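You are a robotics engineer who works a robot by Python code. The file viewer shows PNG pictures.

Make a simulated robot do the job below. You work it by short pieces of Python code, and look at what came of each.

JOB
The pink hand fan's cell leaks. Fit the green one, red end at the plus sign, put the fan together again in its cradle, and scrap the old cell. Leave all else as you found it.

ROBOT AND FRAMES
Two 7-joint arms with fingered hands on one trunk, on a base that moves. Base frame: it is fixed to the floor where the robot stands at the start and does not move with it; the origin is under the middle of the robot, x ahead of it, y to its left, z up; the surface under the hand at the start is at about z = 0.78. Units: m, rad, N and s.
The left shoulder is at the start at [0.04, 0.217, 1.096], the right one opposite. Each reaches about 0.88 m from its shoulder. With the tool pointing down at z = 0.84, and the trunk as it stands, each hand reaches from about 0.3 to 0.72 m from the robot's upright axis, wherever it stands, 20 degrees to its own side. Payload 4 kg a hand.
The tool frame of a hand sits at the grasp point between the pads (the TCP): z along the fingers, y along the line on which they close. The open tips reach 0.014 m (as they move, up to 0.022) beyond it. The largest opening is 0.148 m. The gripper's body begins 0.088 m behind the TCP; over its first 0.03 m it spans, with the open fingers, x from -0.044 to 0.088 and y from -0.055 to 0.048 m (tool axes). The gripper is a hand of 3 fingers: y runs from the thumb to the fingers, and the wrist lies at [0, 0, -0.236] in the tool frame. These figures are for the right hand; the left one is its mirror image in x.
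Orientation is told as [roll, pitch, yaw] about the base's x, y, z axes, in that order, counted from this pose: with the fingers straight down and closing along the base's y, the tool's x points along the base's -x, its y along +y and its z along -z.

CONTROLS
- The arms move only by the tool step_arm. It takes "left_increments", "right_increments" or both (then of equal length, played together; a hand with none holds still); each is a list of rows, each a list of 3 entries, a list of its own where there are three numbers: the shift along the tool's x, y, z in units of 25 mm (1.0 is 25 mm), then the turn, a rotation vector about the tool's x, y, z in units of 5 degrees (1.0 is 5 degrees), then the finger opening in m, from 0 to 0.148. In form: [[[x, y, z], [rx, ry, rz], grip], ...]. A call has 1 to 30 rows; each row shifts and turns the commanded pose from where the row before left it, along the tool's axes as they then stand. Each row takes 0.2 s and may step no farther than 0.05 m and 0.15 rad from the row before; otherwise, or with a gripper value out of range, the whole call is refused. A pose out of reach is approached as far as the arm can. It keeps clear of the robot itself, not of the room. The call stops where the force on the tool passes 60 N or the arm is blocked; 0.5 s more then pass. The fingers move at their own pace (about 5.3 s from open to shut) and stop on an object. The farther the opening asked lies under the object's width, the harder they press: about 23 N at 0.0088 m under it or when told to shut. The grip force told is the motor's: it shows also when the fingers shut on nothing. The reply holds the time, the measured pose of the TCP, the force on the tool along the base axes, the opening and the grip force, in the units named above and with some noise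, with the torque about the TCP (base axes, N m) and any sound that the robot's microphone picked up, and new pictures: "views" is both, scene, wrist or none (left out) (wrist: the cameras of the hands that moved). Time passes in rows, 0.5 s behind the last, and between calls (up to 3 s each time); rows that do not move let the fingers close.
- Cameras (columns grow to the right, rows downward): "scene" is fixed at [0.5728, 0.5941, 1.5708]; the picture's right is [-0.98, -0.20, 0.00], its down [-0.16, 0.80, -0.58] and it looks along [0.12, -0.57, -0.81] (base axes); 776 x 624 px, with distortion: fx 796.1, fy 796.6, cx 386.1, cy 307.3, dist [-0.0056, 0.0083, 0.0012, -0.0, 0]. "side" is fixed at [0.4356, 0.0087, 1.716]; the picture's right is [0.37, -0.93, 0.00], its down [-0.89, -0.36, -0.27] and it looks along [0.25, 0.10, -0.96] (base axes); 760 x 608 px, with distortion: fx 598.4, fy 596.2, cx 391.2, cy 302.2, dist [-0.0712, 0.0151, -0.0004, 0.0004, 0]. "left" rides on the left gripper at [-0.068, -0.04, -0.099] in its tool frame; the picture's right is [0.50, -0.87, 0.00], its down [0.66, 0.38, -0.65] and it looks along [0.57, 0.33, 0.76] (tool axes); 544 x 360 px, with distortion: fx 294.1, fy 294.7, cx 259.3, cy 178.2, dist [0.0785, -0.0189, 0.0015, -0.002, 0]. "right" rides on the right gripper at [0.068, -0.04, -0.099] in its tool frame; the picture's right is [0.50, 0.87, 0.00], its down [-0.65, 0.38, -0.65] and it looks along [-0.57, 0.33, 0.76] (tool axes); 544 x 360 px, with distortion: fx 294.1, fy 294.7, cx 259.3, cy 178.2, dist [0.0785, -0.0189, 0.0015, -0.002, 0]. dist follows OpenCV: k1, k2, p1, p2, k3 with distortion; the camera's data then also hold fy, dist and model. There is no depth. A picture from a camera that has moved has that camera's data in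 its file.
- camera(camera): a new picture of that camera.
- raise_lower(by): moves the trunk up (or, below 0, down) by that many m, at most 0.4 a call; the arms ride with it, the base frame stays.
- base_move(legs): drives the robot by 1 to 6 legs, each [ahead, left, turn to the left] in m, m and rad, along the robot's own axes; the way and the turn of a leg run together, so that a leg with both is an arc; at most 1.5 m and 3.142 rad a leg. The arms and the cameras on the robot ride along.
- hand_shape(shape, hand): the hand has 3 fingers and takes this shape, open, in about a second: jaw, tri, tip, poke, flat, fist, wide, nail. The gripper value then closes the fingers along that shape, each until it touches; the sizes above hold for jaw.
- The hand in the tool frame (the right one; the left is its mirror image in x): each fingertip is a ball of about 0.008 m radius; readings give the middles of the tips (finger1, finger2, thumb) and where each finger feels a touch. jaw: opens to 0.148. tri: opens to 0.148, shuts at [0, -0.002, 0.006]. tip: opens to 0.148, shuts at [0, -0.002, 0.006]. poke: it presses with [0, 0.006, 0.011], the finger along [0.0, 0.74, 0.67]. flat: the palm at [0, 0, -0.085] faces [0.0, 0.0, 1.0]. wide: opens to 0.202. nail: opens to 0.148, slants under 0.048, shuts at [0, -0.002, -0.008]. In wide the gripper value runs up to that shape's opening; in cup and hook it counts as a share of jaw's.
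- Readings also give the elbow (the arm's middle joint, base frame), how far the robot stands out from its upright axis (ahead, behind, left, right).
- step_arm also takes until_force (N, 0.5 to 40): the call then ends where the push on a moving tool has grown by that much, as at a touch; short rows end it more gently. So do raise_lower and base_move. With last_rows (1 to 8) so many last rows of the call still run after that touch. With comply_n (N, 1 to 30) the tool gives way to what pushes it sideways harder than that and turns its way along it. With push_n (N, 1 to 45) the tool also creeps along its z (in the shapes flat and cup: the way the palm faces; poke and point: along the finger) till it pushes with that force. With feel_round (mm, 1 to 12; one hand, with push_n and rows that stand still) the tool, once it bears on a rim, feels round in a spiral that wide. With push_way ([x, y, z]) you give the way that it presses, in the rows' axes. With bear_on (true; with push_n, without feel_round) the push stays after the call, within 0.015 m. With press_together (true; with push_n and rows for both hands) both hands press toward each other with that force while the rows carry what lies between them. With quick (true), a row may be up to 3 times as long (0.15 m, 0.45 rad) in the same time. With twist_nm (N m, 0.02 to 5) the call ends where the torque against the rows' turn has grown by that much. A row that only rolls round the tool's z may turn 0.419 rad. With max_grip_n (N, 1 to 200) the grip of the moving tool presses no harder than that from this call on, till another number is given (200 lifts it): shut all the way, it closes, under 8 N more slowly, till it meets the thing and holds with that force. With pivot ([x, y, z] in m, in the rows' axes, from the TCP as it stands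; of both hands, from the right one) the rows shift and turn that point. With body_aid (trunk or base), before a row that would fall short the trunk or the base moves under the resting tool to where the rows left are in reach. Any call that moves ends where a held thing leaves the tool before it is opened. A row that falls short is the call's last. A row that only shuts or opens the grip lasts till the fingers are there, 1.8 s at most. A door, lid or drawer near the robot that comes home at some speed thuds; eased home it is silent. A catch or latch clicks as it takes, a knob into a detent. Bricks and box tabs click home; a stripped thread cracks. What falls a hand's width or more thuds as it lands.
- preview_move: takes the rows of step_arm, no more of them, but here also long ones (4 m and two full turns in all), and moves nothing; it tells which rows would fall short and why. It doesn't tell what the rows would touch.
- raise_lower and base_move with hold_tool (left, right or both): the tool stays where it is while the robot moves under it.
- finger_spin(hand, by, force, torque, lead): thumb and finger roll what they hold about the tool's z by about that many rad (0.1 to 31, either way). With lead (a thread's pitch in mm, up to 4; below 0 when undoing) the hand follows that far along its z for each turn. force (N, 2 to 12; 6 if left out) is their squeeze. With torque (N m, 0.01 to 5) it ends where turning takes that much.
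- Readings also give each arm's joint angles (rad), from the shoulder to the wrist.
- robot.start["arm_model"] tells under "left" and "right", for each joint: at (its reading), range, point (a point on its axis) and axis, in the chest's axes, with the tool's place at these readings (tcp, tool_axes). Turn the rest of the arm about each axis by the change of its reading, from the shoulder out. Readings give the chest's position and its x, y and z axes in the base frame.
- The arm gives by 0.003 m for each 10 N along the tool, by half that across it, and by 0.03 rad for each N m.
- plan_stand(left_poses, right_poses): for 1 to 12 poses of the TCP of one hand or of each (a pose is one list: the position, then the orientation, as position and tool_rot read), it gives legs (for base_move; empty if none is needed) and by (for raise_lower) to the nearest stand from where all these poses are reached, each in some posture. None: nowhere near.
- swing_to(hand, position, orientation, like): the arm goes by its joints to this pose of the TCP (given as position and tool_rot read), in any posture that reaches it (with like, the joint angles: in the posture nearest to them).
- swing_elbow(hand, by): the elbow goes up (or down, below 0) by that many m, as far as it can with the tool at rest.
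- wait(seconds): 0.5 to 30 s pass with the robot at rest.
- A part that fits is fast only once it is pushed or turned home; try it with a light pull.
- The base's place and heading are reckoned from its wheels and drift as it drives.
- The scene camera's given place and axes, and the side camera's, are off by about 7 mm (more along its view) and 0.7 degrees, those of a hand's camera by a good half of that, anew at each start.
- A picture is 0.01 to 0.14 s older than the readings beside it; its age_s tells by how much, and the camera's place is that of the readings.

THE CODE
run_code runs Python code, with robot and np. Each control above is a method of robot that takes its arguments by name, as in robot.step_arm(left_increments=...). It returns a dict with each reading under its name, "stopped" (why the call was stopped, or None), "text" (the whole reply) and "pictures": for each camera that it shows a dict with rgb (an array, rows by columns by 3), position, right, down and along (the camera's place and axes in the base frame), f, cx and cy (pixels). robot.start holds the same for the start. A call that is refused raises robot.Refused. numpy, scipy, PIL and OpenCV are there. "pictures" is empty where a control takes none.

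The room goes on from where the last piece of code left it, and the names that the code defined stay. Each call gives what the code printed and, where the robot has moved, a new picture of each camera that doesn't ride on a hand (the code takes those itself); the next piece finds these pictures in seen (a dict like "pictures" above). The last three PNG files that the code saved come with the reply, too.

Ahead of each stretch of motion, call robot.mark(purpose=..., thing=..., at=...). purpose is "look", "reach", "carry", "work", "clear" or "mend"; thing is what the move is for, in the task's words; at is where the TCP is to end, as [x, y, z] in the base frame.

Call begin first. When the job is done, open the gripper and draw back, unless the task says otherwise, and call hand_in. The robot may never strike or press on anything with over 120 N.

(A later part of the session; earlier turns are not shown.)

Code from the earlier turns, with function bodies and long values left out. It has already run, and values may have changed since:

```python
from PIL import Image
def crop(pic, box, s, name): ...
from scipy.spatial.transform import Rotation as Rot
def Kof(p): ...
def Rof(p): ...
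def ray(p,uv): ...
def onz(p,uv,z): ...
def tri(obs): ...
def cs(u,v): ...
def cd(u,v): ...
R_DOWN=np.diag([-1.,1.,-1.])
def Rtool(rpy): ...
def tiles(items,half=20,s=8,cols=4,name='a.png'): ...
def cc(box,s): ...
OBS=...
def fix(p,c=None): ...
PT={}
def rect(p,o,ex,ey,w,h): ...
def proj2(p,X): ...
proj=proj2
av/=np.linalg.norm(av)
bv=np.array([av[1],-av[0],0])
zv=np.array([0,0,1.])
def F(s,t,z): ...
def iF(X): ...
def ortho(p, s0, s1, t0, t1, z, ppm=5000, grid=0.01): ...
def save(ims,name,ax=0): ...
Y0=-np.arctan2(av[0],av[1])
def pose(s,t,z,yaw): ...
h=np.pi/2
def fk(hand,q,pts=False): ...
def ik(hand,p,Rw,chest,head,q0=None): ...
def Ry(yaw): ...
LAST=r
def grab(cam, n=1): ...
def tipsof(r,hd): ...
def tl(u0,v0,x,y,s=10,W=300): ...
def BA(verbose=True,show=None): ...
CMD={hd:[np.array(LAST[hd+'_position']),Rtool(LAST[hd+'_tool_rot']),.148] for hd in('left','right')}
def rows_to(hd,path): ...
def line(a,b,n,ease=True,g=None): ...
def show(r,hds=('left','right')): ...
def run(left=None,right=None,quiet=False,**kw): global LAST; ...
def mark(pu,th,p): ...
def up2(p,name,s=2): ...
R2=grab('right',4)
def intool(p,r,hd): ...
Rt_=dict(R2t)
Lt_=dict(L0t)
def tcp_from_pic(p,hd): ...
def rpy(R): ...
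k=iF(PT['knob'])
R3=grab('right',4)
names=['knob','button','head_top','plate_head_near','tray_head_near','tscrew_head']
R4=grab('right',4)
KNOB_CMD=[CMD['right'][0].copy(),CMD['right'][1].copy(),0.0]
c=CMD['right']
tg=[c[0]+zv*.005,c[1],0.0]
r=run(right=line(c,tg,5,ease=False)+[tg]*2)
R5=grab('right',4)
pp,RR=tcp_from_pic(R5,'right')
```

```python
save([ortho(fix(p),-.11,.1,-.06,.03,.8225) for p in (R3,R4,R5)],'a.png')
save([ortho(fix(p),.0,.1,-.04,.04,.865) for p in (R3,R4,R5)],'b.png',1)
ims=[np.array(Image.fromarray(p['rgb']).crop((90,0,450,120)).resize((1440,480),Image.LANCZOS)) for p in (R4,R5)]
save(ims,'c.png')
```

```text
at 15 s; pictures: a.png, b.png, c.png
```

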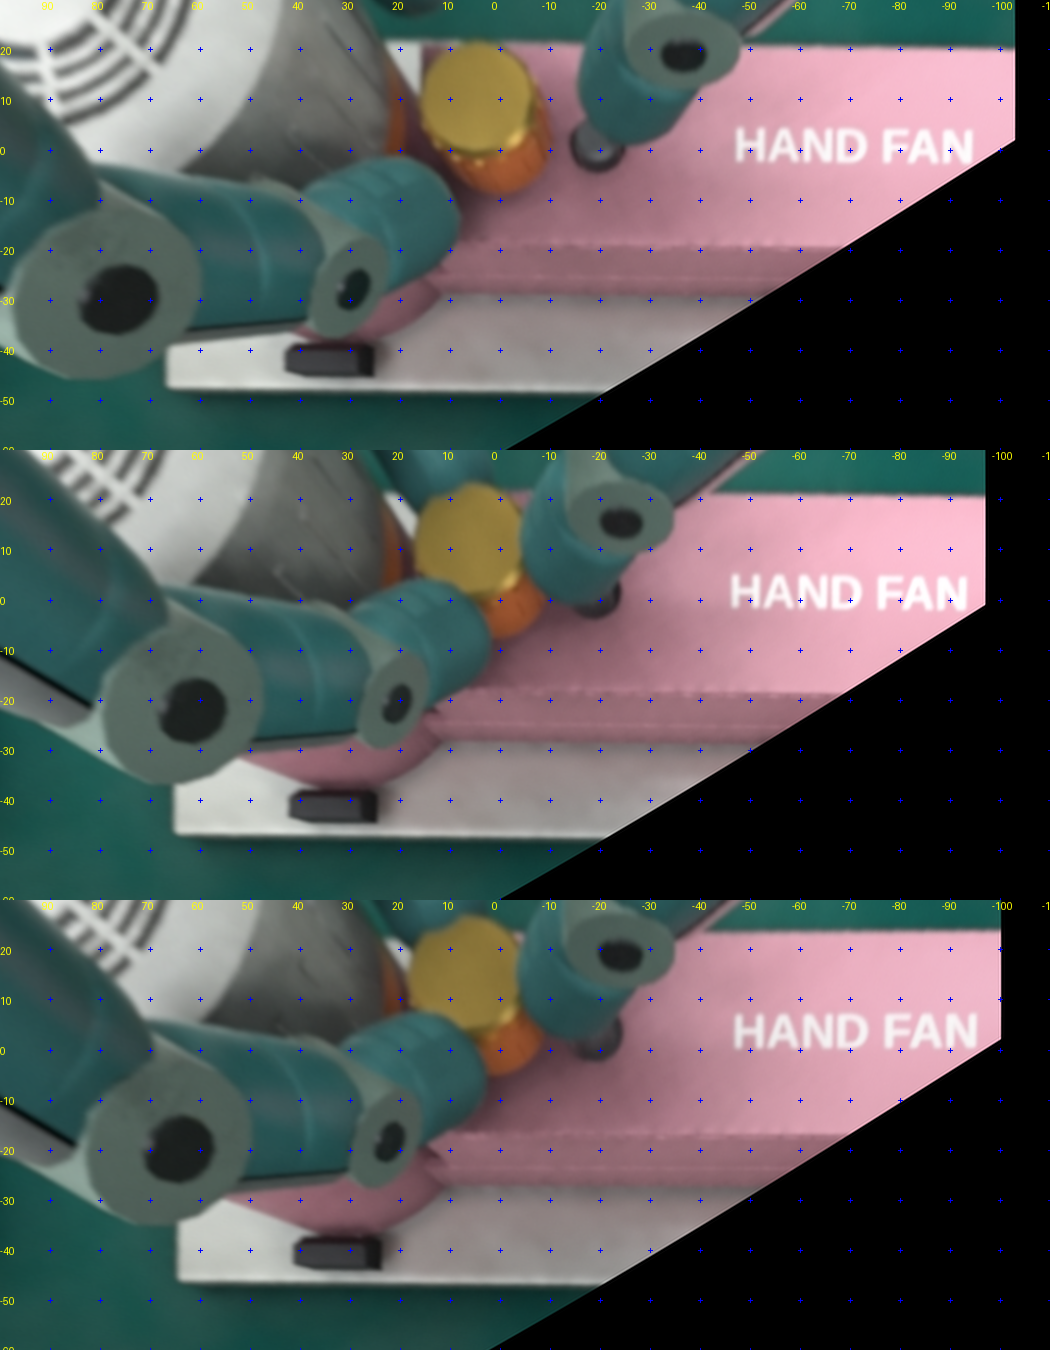

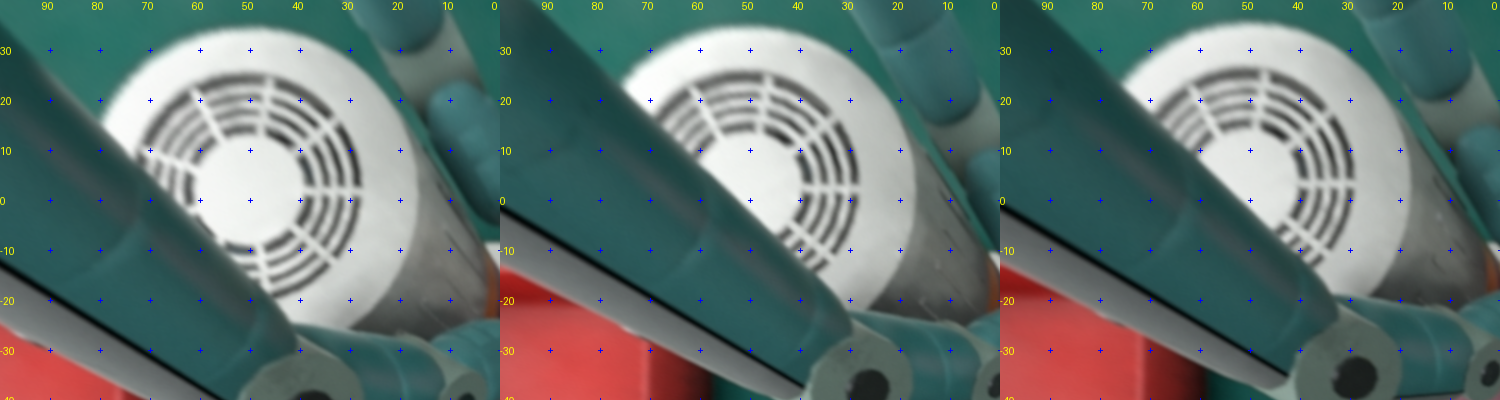

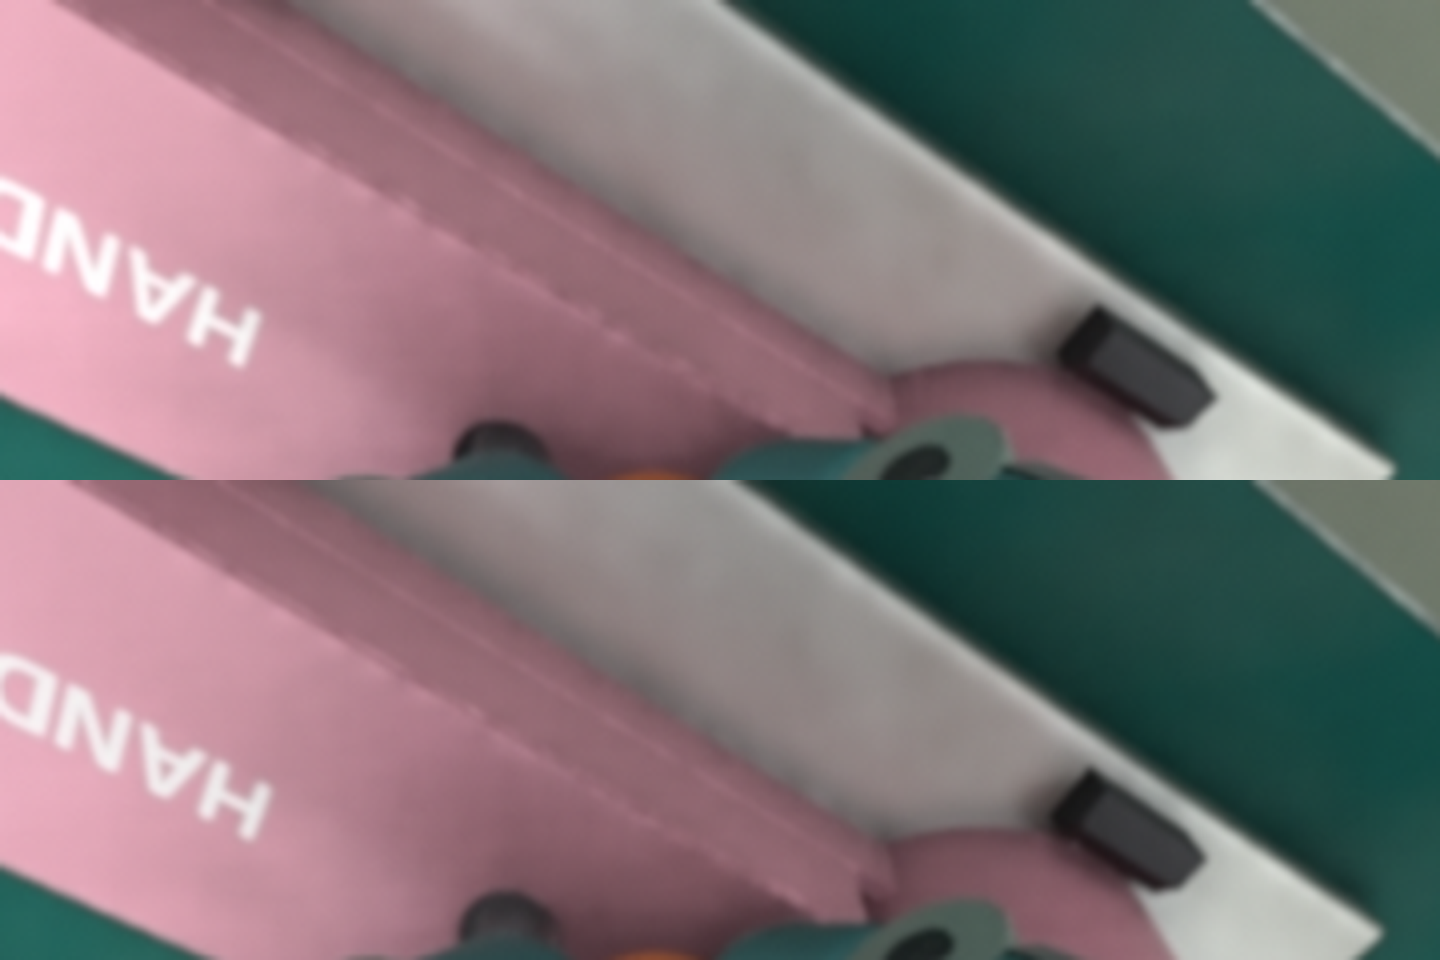

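```python
def tilt(deg): return Rot.from_rotvec(-bv*np.radians(deg)).as_matrix()@Ry(0)
RL=tilt(55); print('tool z',RL[:,2]@av,RL[2,2],'finger',RL@[0,.74,.67])
ball=np.array([0,0,.006])
hov=[F(.066,.001,.865+.008+.012)-RL@ball,RL,.148]
pa=line(CMD['left'],hov,12)
print(robot.preview_move(left_increments=rows_to('left',pa))['text'])
mark('reach',"the hand fan's head, to hold the fan in its cradle",F(.055,.001,.873)-RL@ball)
r=robot.hand_shape(shape='poke',hand='left'); show(r)
```

```text
tool z -0.8191520442889919 -0.573576436351046 finger [-0.0235 -0.1221 -0.9905]
every row is in reach
left fingertips at the last pose, as now bent (base frame): [[0.675, 0.187, 0.854], [0.536, 0.214, 0.854], [0.592, 0.131, 0.955]]
t 16.4 stopped None {'right_touch': [[0.0084, 0.0071, 0.0057], [-0.009, 0.0058, 0.005], [0.0001, -0.0106, 0.0061]]}
  left stz [225.2 -17.9 958.4] rot [-0.001  0.001 -0.007] F [-0.2, -0.4, 0.1] M [0.01, 0.01, 0.0] w 0.0 gf 0.1 
    tips [[-0.015, 0.0079, -0.0291], [0.0155, 0.0077, -0.0292], [-0.0004, 0.0039, 0.0054]]
  right stz [ -0.9   2.3 843.6] rot [-0.001 -0.005  0.001] F [0.6, -1.4, -1.3] M [-0.05, 0.04, 0.0] w 0.019 gf 18.2 
    tips [[0.0132, 0.0081, 0.0045], [-0.0135, 0.0078, 0.0051], [-0.0005, -0.0138, 0.0036]]
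at 16 s; pictures: scene, side
```

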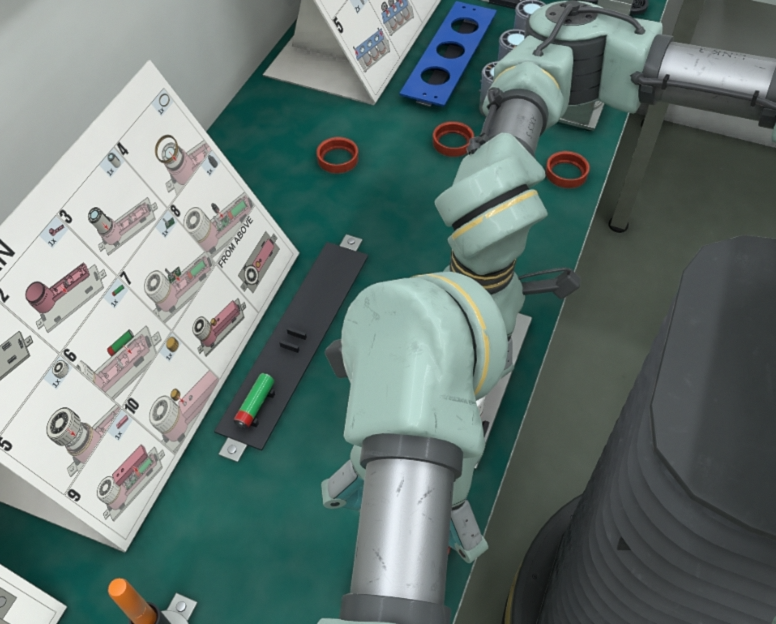

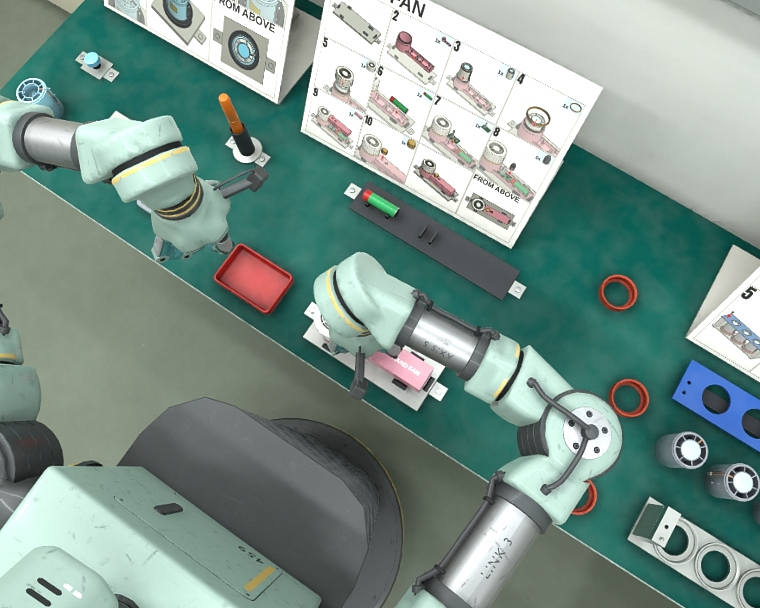

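```python
ball=np.array([0,.004,.0054])
CMD['left']=[np.array(LAST['left_position']),Rtool(LAST['left_tool_rot']),0.0]
hov=[F(.068,.001,.865+.008+.010)-RL@ball,RL,0.0]
pl=line(CMD['left'],hov,13)
pr=line(CMD['right'],[KNOB_CMD[0]+zv*.0005,KNOB_CMD[1],0.0],5); pr+= [pr[-1]]*8
r=run(left=pl,right=pr)
R6=grab('right',2); L6=grab('left',2); up2(R6,'a.png'); up2(L6,'b.png'); D=grab('side',2); crop(D,(220,200,460,420),4,'c.png')
```

```text
t 20.3 stopped None {'right_touch': [[0.008, 0.0066, 0.0042], [-0.008, 0.0058, 0.0049], [-0.001, -0.0111, 0.0064]]}
  left stz [ 68.9  -0.1 890.5] rot [-0.962  0.002  0.006] F [0.0, 0.5, 0.3] M [0.02, -0.01, -0.01] w 0.0 gf 0.1 
    tips [[-0.016, 0.0103, -0.0328], [0.0159, 0.009, -0.0317], [-0.0001, 0.0001, 0.0058]]
  right stz [ -0.5   1.1 839.5] rot [ 0.001 -0.005  0.001] F [-0.8, -0.9, 0.1] M [-0.01, 0.02, -0.01] w 0.0195 gf 18.4 
    tips [[0.0124, 0.0104, 0.0052], [-0.012, 0.0101, 0.0052], [-0.0003, -0.015, 0.0053]]
at 20 s; pictures: scene, side, a.png, b.png, c.png
```

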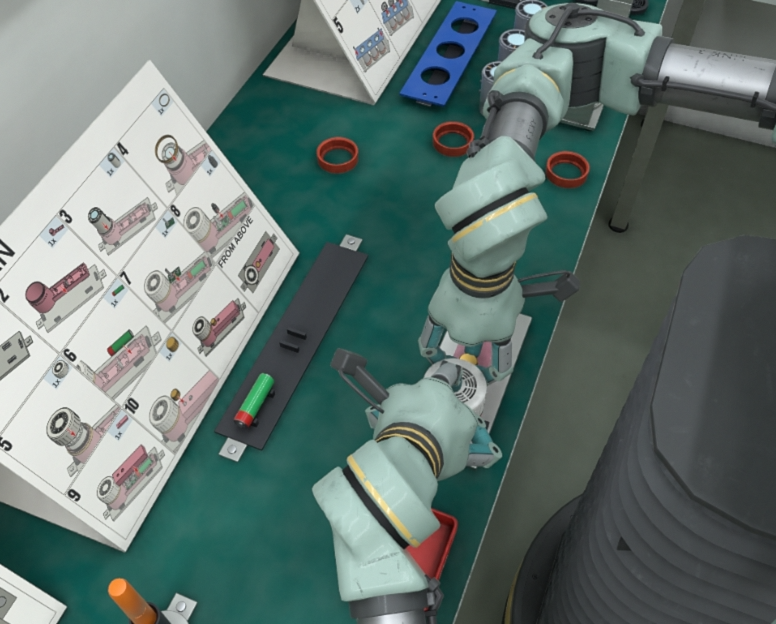

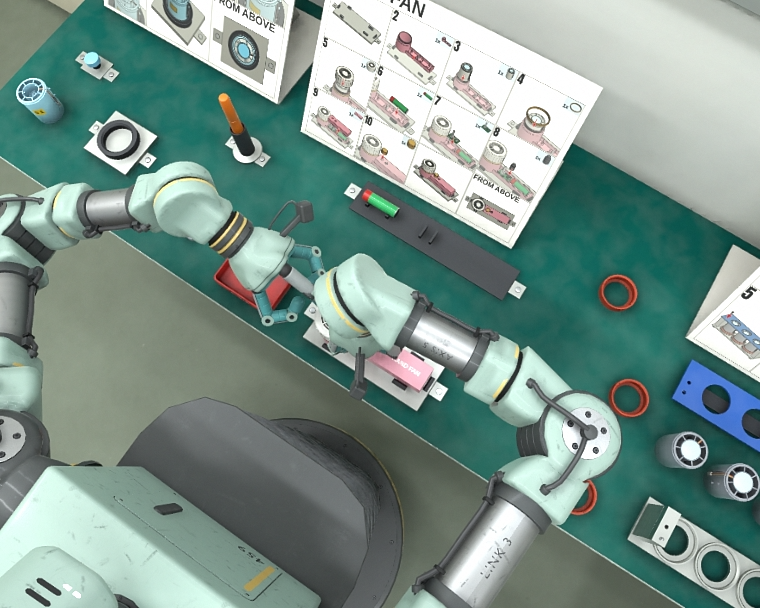

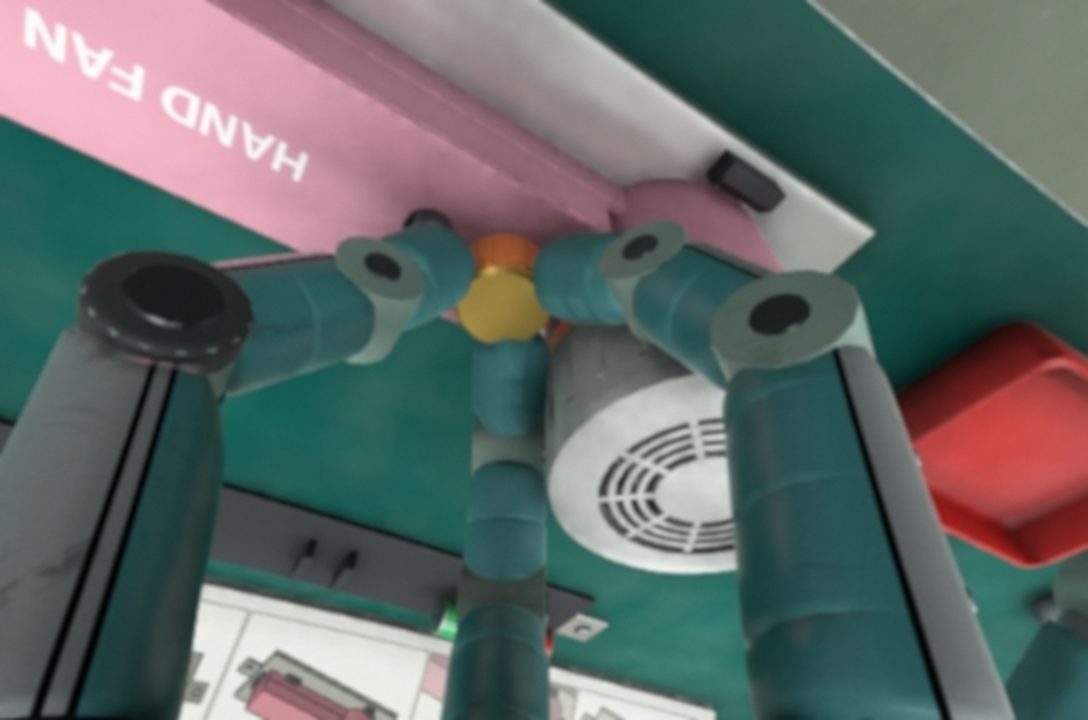

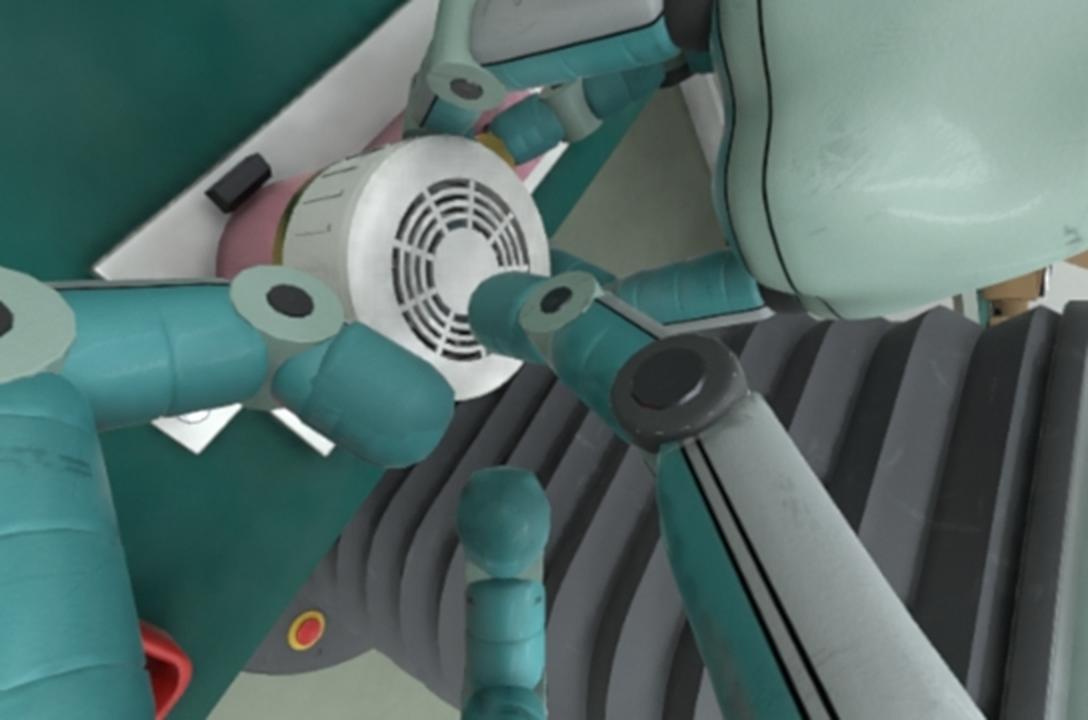

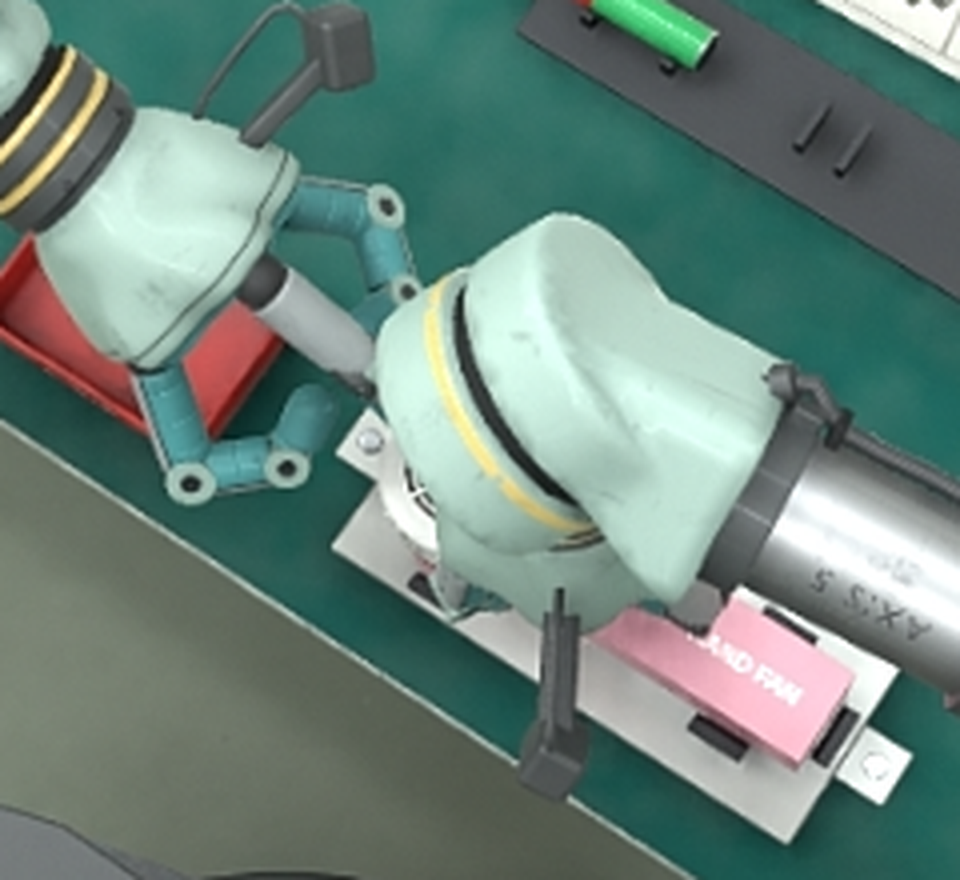

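```python
ball=np.array([0,0,.0058])
CMD['left'][0]=np.array(LAST['left_position'])
tg=[F(.0495,.0015,.865+.008+.001)-RL@ball,RL,0.0]
r=run(left=line(CMD['left'],tg,5),until_force=3)
way=RL.T@(-np.cos(np.radians(15))*zv-np.sin(np.radians(15))*av)
mark('work',"the hand fan, held down in its cradle",tg[0]-zv*.002)
c=CMD['left']
r=run(left=[c]*6,push_n=16,push_way=way.tolist(),bear_on=True); show(r,['right']); print(r['text'][-400:])
L7=grab('left',2); up2(L7,'b.png'); R7=grab('right',2); up2(R7,'a.png')
```

```text
t 21.9 stopped None {'right_touch': [[0.0089, 0.0063, 0.0059], [-0.008, 0.0058, 0.0052], [-0.0003, -0.0113, 0.0055]]}
  left stz [ 54.    1.2 877.1] rot [-0.962  0.002  0.006] F [0.2, 0.2, -0.4] M [0.01, 0.0, 0.01] w 0.0 gf 0.2 
    tips [[-0.016, 0.0103, -0.0328], [0.0159, 0.009, -0.0317], [-0.0001, 0.0001, 0.0058]]
t 23.8 stopped None {'left_mean force': [-0.31, 5.59, 13.18], 'left_touch': [None, None, [0.0009, 0.0007, 0.014]], 'right_mean force': [0.05, -0.96, 0.41], 'right_touch': [[0.0091, 0.0053, 0.0055], [-0.0081, 0.0055, 0.0049], [0.0001, -0.0114, 0.0059]]}
  left stz [ 54.    0.7 874.5] rot [-0.969 -0.003  0.004] F [-0.5, 5.4, 16.7] M [-0.14, 0.03, -0.04] w 0.0 gf 0.2 
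    tips [[-0.016, 0.0103, -0.0328], [0.0159, 0.009, -0.0317], [0.0001, -0.0011, 0.0074]]
t 23.8 stopped None {'left_mean force': [-0.31, 5.59, 13.18], 'left_touch': [None, None, [0.0009, 0.0007, 0.014]], 'right_mean force': [0.05, -0.96, 0.41], 'right_touch': [[0.0091, 0.0053, 0.0055], [-0.0081, 0.0055, 0.0049], [0.0001, -0.0114, 0.0059]]}
  right stz [ -0.5   0.7 839.8] rot [-0.001 -0.006  0.001] F [-0.1, -0.9, 0.2] M [-0.05, 0.0, 0.02] w 0.0193 gf 18.2 
    tips [[0.0122, 0.0086, 0.0052], [-0.0118, 0.009, 0.0053], [0.0001, -0.016, 0.006]]
57, 1.904, -2.402, 2.093, 2.519]
right_elbow: [0.5285, -0.1583, 1.0481]
left joints allow a turn about the tool's z of: [2.094, -4.014]
trunk travel left (down, up): [-0.266, 0.239]
robot x, y, heading: [0.1933, 0.1826, -0.197]
stands out: [0.499, 0.276, 0.559, 0.322]
chest position: [0.1932, 0.1818, 1.0961]
chest axes: [[0.9804, -0.1971, -0.0028], [0.1971, 0.9804, -0.0019], [0.0031, 0.0013, 1.0]]
at 24 s; pictures: scene, side, b.png, a.png
```

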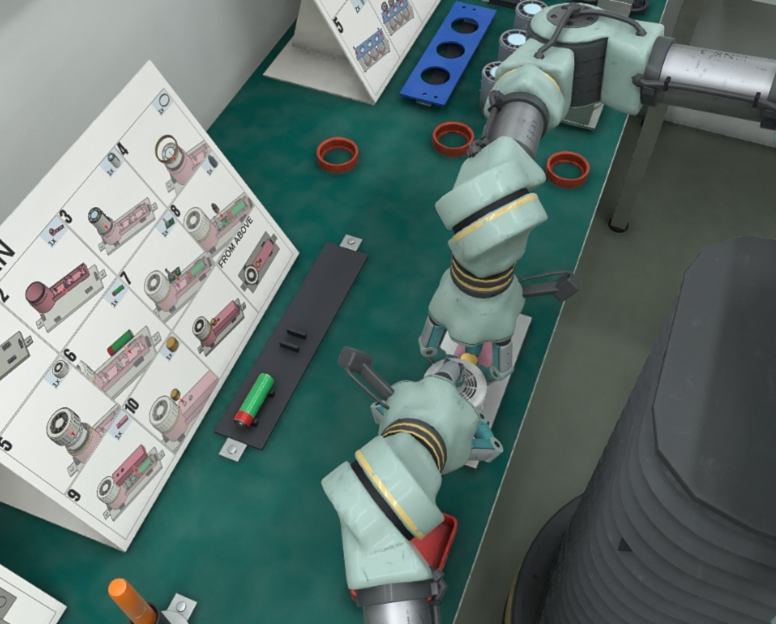

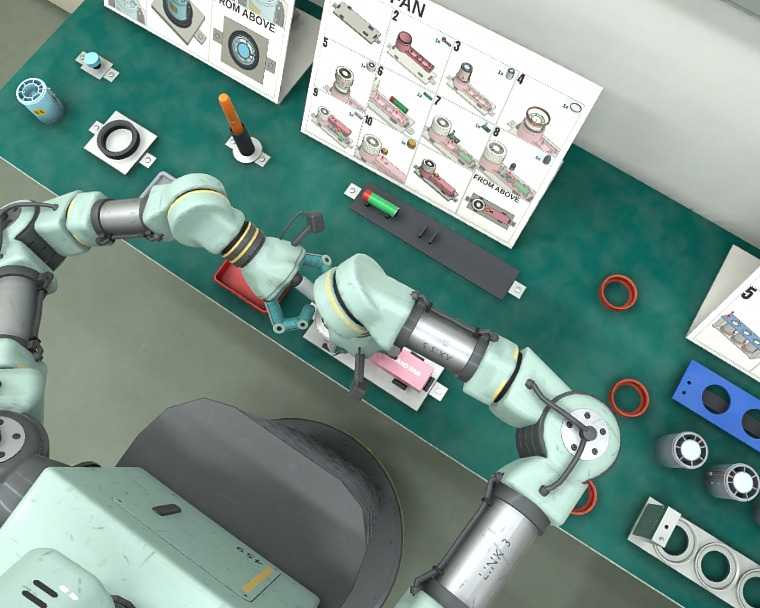

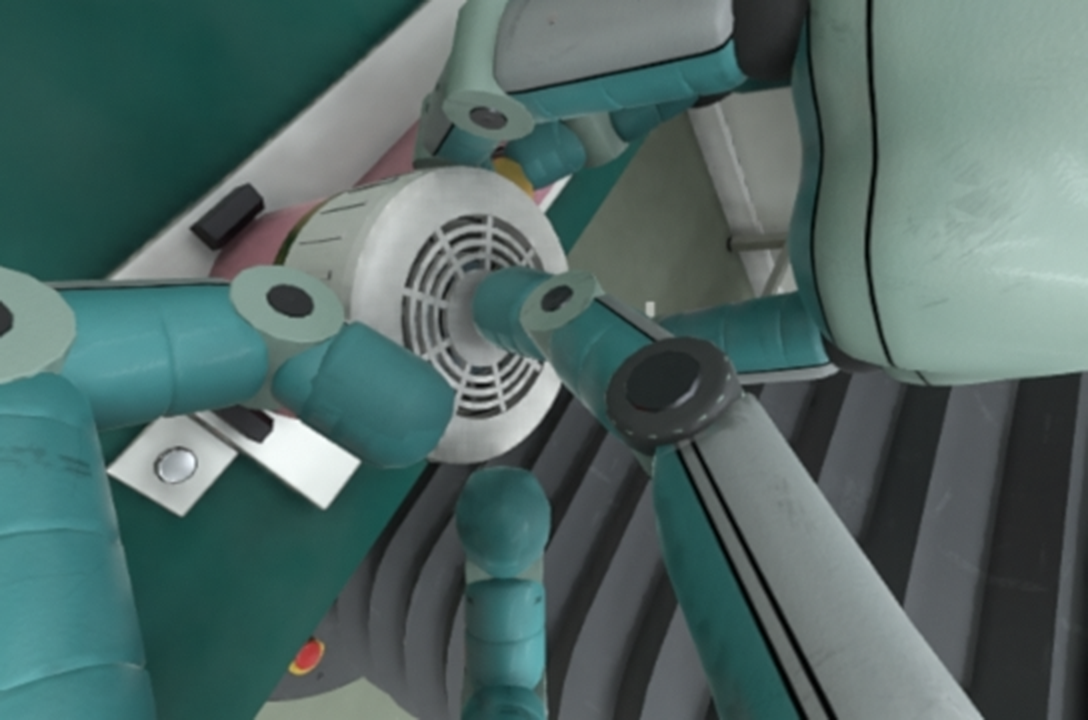

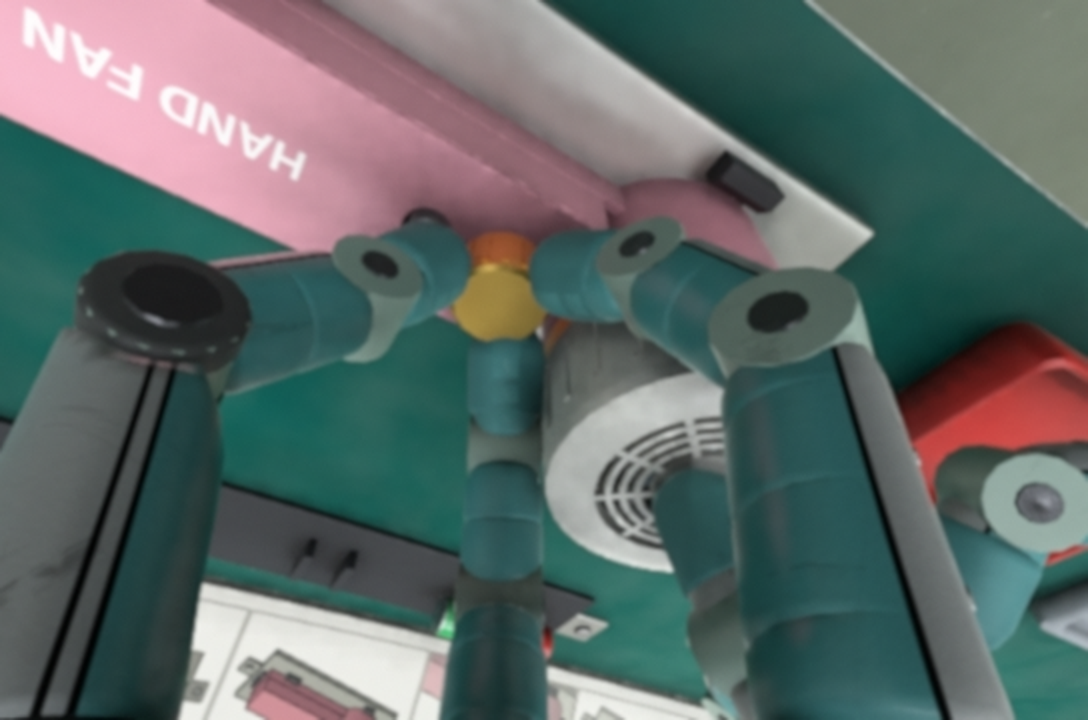

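```python
c=CMD['right']; tg=[c[0]+zv*.010,c[1],0.0]
mark('work',"the hand fan's knob",tg[0])
r=run(right=line(c,tg,6,ease=False),until_force=22); show(r,['left']); print([l for l in r['text'].split('\n') if 'sound' in l or 'click' in l])
R8=grab('right',2); up2(R8,'a.png'); L8=grab('left',2); up2(L8,'b.png')
```

```text
t 26.1 stopped None {'left_touch': [None, None, [0.0019, 0.0018, 0.0142]], 'right_touch': [[0.0086, 0.0044, 0.0047], [-0.0082, 0.0045, 0.0049], [0.0002, -0.0125, 0.0045]]}
  right stz [ -0.8   1.4 849.6] rot [ 0.001 -0.006  0.001] F [-0.8, -0.2, -0.4] M [0.0, -0.02, -0.02] w 0.0185 gf 17.7 
    tips [[0.0133, 0.0073, 0.0052], [-0.0115, 0.0084, 0.0037], [-0.0003, -0.0178, 0.0061]]
t 26.1 stopped None {'left_touch': [None, None, [0.0019, 0.0018, 0.0142]], 'right_touch': [[0.0086, 0.0044, 0.0047], [-0.0082, 0.0045, 0.0049], [0.0002, -0.0125, 0.0045]]}
  left stz [ 53.1   2.2 875.3] rot [-0.969 -0.003  0.004] F [-0.3, 3.2, 17.3] M [-0.11, 0.07, -0.03] w 0.0 gf 0.1 
    tips [[-0.016, 0.0103, -0.0328], [0.0159, 0.009, -0.0317], [-0.0007, -0.0001, 0.0057]]
[]
at 26 s; pictures: scene, side, a.png, b.png
```

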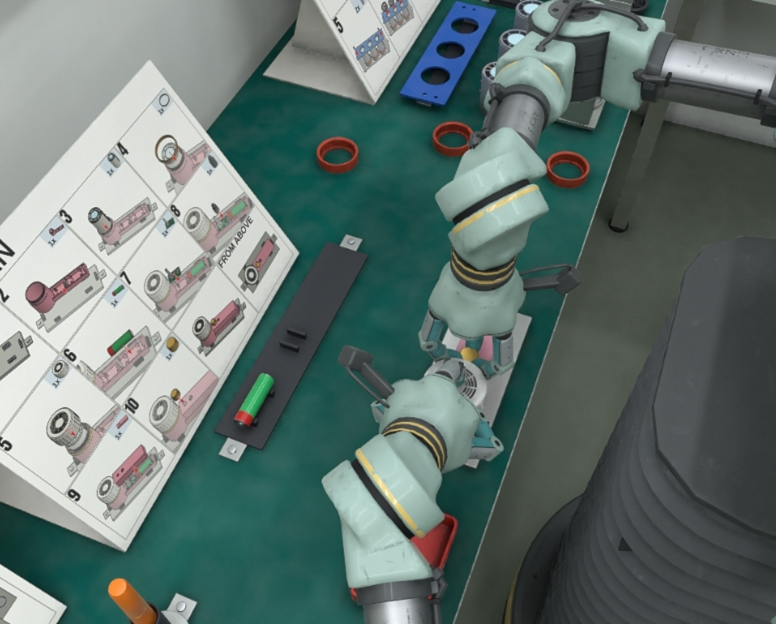

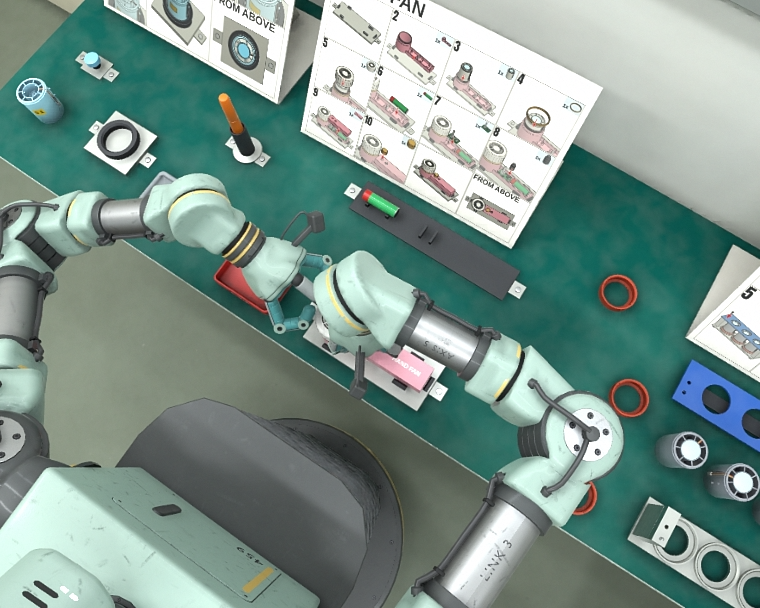

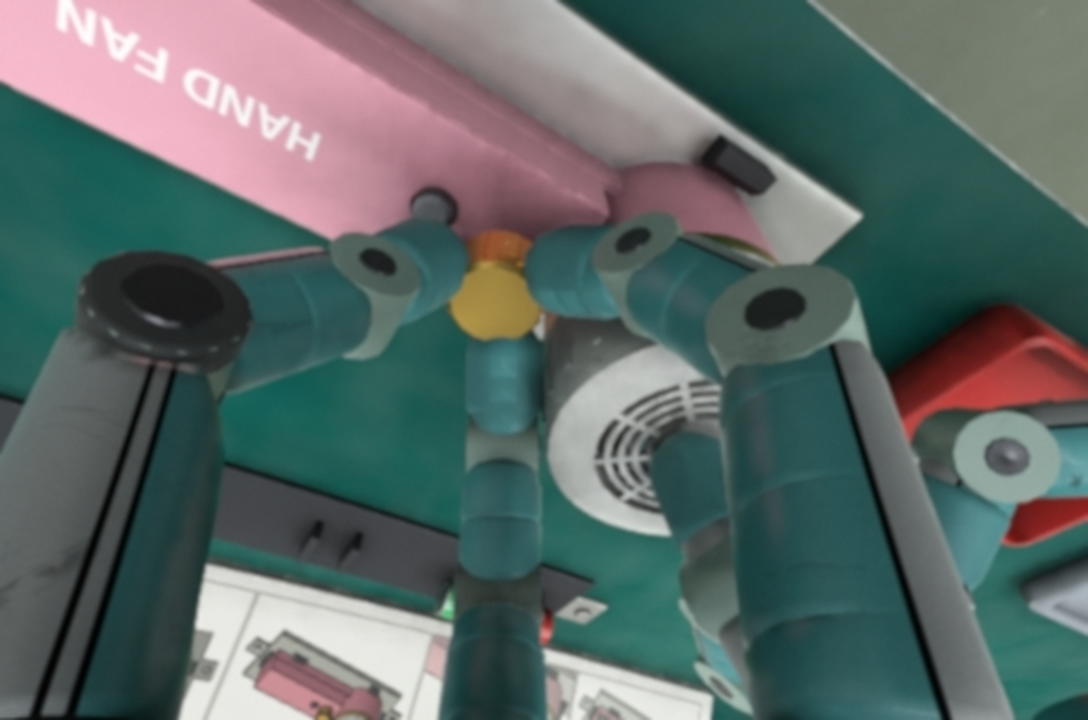

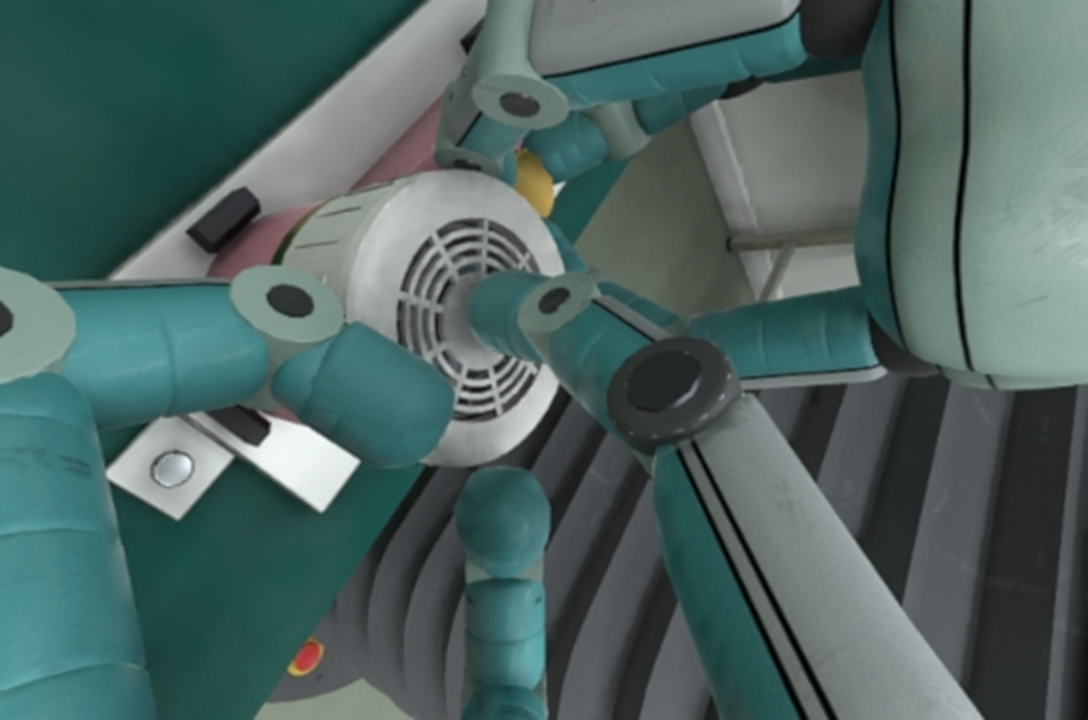

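```python
from scipy.interpolate import PchipInterpolator
def curve(hd,pts,n,R=None,g=None,rspan=(0,1),ease=.7):
    c=CMD[hd]; W=np.array([iF(c[0])]+[list(p) for p in pts],float)
    d=np.r_[0,np.cumsum(np.linalg.norm(np.diff(W,axis=0),axis=1)**.75)]; f=PchipInterpolator(d/d[-1],W)
    R=c[1] if R is None else R; rv=Rot.from_matrix(R@c[1].T).as_rotvec(); out=[]
    for i in range(1,n+1):
        u=i/n; e=(1-np.cos(np.pi*u))/2*ease+(1-ease)*u
        w=np.clip((u-rspan[0])/(rspan[1]-rspan[0]),0,1); w=(1-np.cos(np.pi*w))/2*.35+.65*w
        gg=c[2] if g is None else (g(u) if callable(g) else g)
        out.append([F(*f(e)),Rot.from_rotvec(rv*w).as_matrix()@c[1],gg])
    return out
mark('carry',"the hand fan's knob",F(-.025,.105,.798))
c=iF(CMD['right'][0])
pa=curve('right',[(c[0],c[1],.862),(-.022,.012,.872),(-.025,.07,.858),(-.025,.105,.808)],14)
r=run(right=pa,max_grip_n=12)
if not r['stopped']:
    c=CMD['right']; r=run(right=line(c,[c[0]-zv*.013,c[1],0.0],9,ease=False),until_force=2)
R9=grab('right',2); up2(R9,'a.png'); pp,RR=tcp_from_pic(R9,'right'); print(iF(pp),rpy(RR))
```

```text
t 29.3 stopped None {'left_touch': [None, None, [0.001, 0.0014, 0.0135]], 'right_touch': [[0.0095, 0.0035, 0.0048], [-0.0089, 0.0035, 0.0051], [0.0003, -0.0131, 0.0043]]}
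  right stz [-26.6 106.7 808.5] rot [ 0.001 -0.006  0.001] F [0.3, 0.3, 0.2] M [0.02, -0.01, 0.03] w 0.0189 gf 12.0 
    tips [[0.014, 0.0084, 0.0045], [-0.0129, 0.0073, 0.0049], [-0.0003, -0.0178, 0.0061]]
t 31.9 stopped stopped in row 9 (right hand): the force on the tool changed by as much as was asked; the commanded pose now lies on the row's line, as far along as the tool got {'left_touch': [None, None, [0.001, 0.0021, 0.0145]], 'right_touch': [[0.0094, 0.0048, 0.0045], [-0.0083, 0.0038, 0.0051], [-0.0003, -0.0124, 0.0047]]}
  right stz [-25.7 105.8 796.6] rot [ 0.001 -0.006  0.001] F [-0.5, -0.6, 0.5] M [-0.01, -0.01, -0.02] w 0.0189 gf 12.1 
    tips [[0.014, 0.0084, 0.0045], [-0.0128, 0.0082, 0.005], [0.0005, -0.0171, 0.005]]
[-0.026   0.106   0.7964] [-0.0006 -0.004   0.0007]
at 32 s; pictures: scene, side, a.png
```

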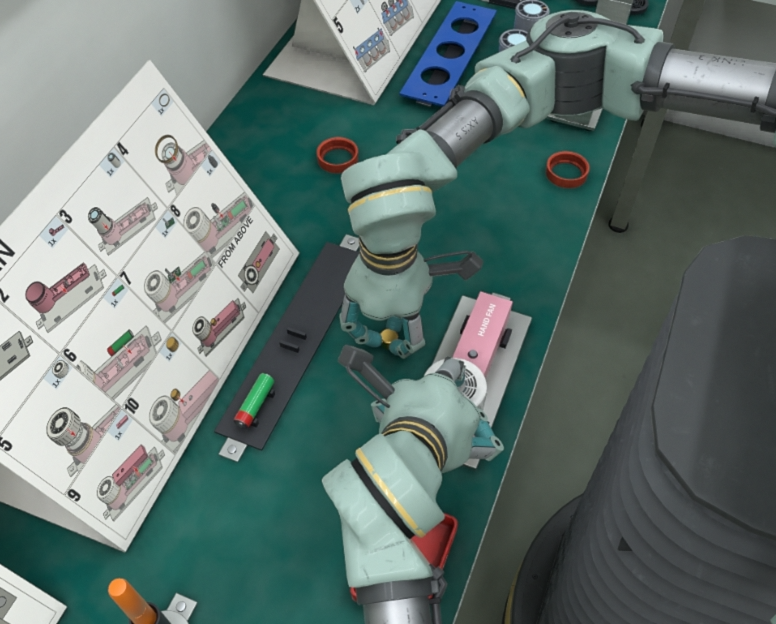

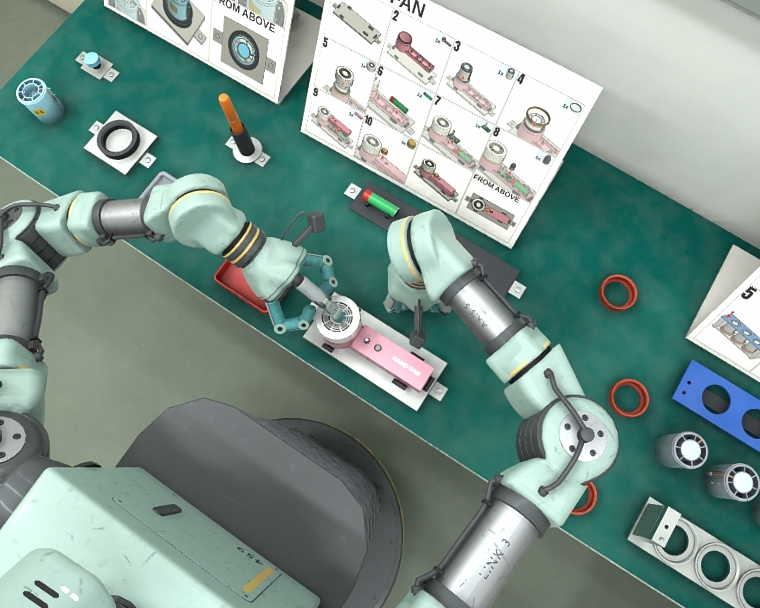

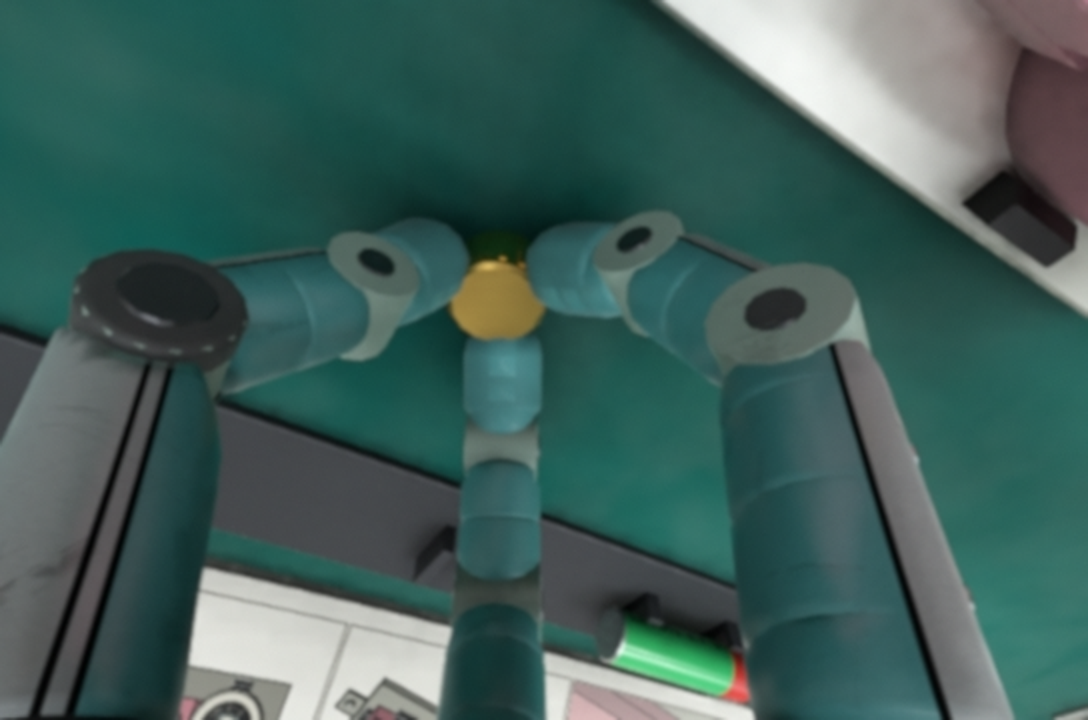

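```python
KNOB_PARK=(pp+np.array(LAST['right_position']))/2; CMD['right'][0]=KNOB_PARK.copy()
mark('clear',"the hand fan's knob",KNOB_PARK+zv*.03)
c=CMD['right']
r=run(right=[[c[0],c[1],.036]]*2+line(c,[c[0]+zv*.025,c[1],.05],4))
R10=grab('right',2); up2(R10,'b.png')
mark('reach',"the hand fan's cover",F(-.046,-.0086,.8205))
pa=curve('right',[(-.035,.07,.855),(-.046,.01,.862),(-.046,-.0086,.848)],14,R=Ry(h),g=.078)
r=run(right=pa)
R11=grab('right',3); up2(R11,'a.png'); pp,RR=tcp_from_pic(R11,'right'); print(iF(pp),rpy(RR))
save([ortho(fix(R11),-.14,.06,-.06,.06,.8225),ortho(fix(R10),-.14,.06,.05,.15,.7945)],'c.png')
```

```text
t 34.3 stopped None {'left_touch': [None, None, [0.001, 0.0023, 0.0145]]}
  right stz [-26.  104.1 820.2] rot [ 0.001 -0.006  0.001] F [0.7, 0.8, -0.8] M [0.03, -0.05, -0.01] w 0.0511 gf 0.0 
    tips [[0.0272, 0.0165, 0.0069], [-0.0297, 0.0171, 0.006], [0.0003, -0.0332, 0.006]]
t 37.7 stopped None {'left_touch': [None, None, [0.0011, 0.002, 0.0143]]}
  right stz [-46.   -9.9 848.1] rot [-0.007 -0.001  1.57 ] F [0.6, -0.2, -0.8] M [0.01, 0.01, -0.02] w 0.0776 gf 0.2 
    tips [[0.0403, 0.0238, 0.0062], [-0.04, 0.0222, 0.0065], [0.0003, -0.0472, 0.0053]]
[-0.047  -0.0086  0.8465] [-0.0039 -0.0012  1.5709]
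at 38 s; pictures: scene, side, b.png, a.png, c.png
```

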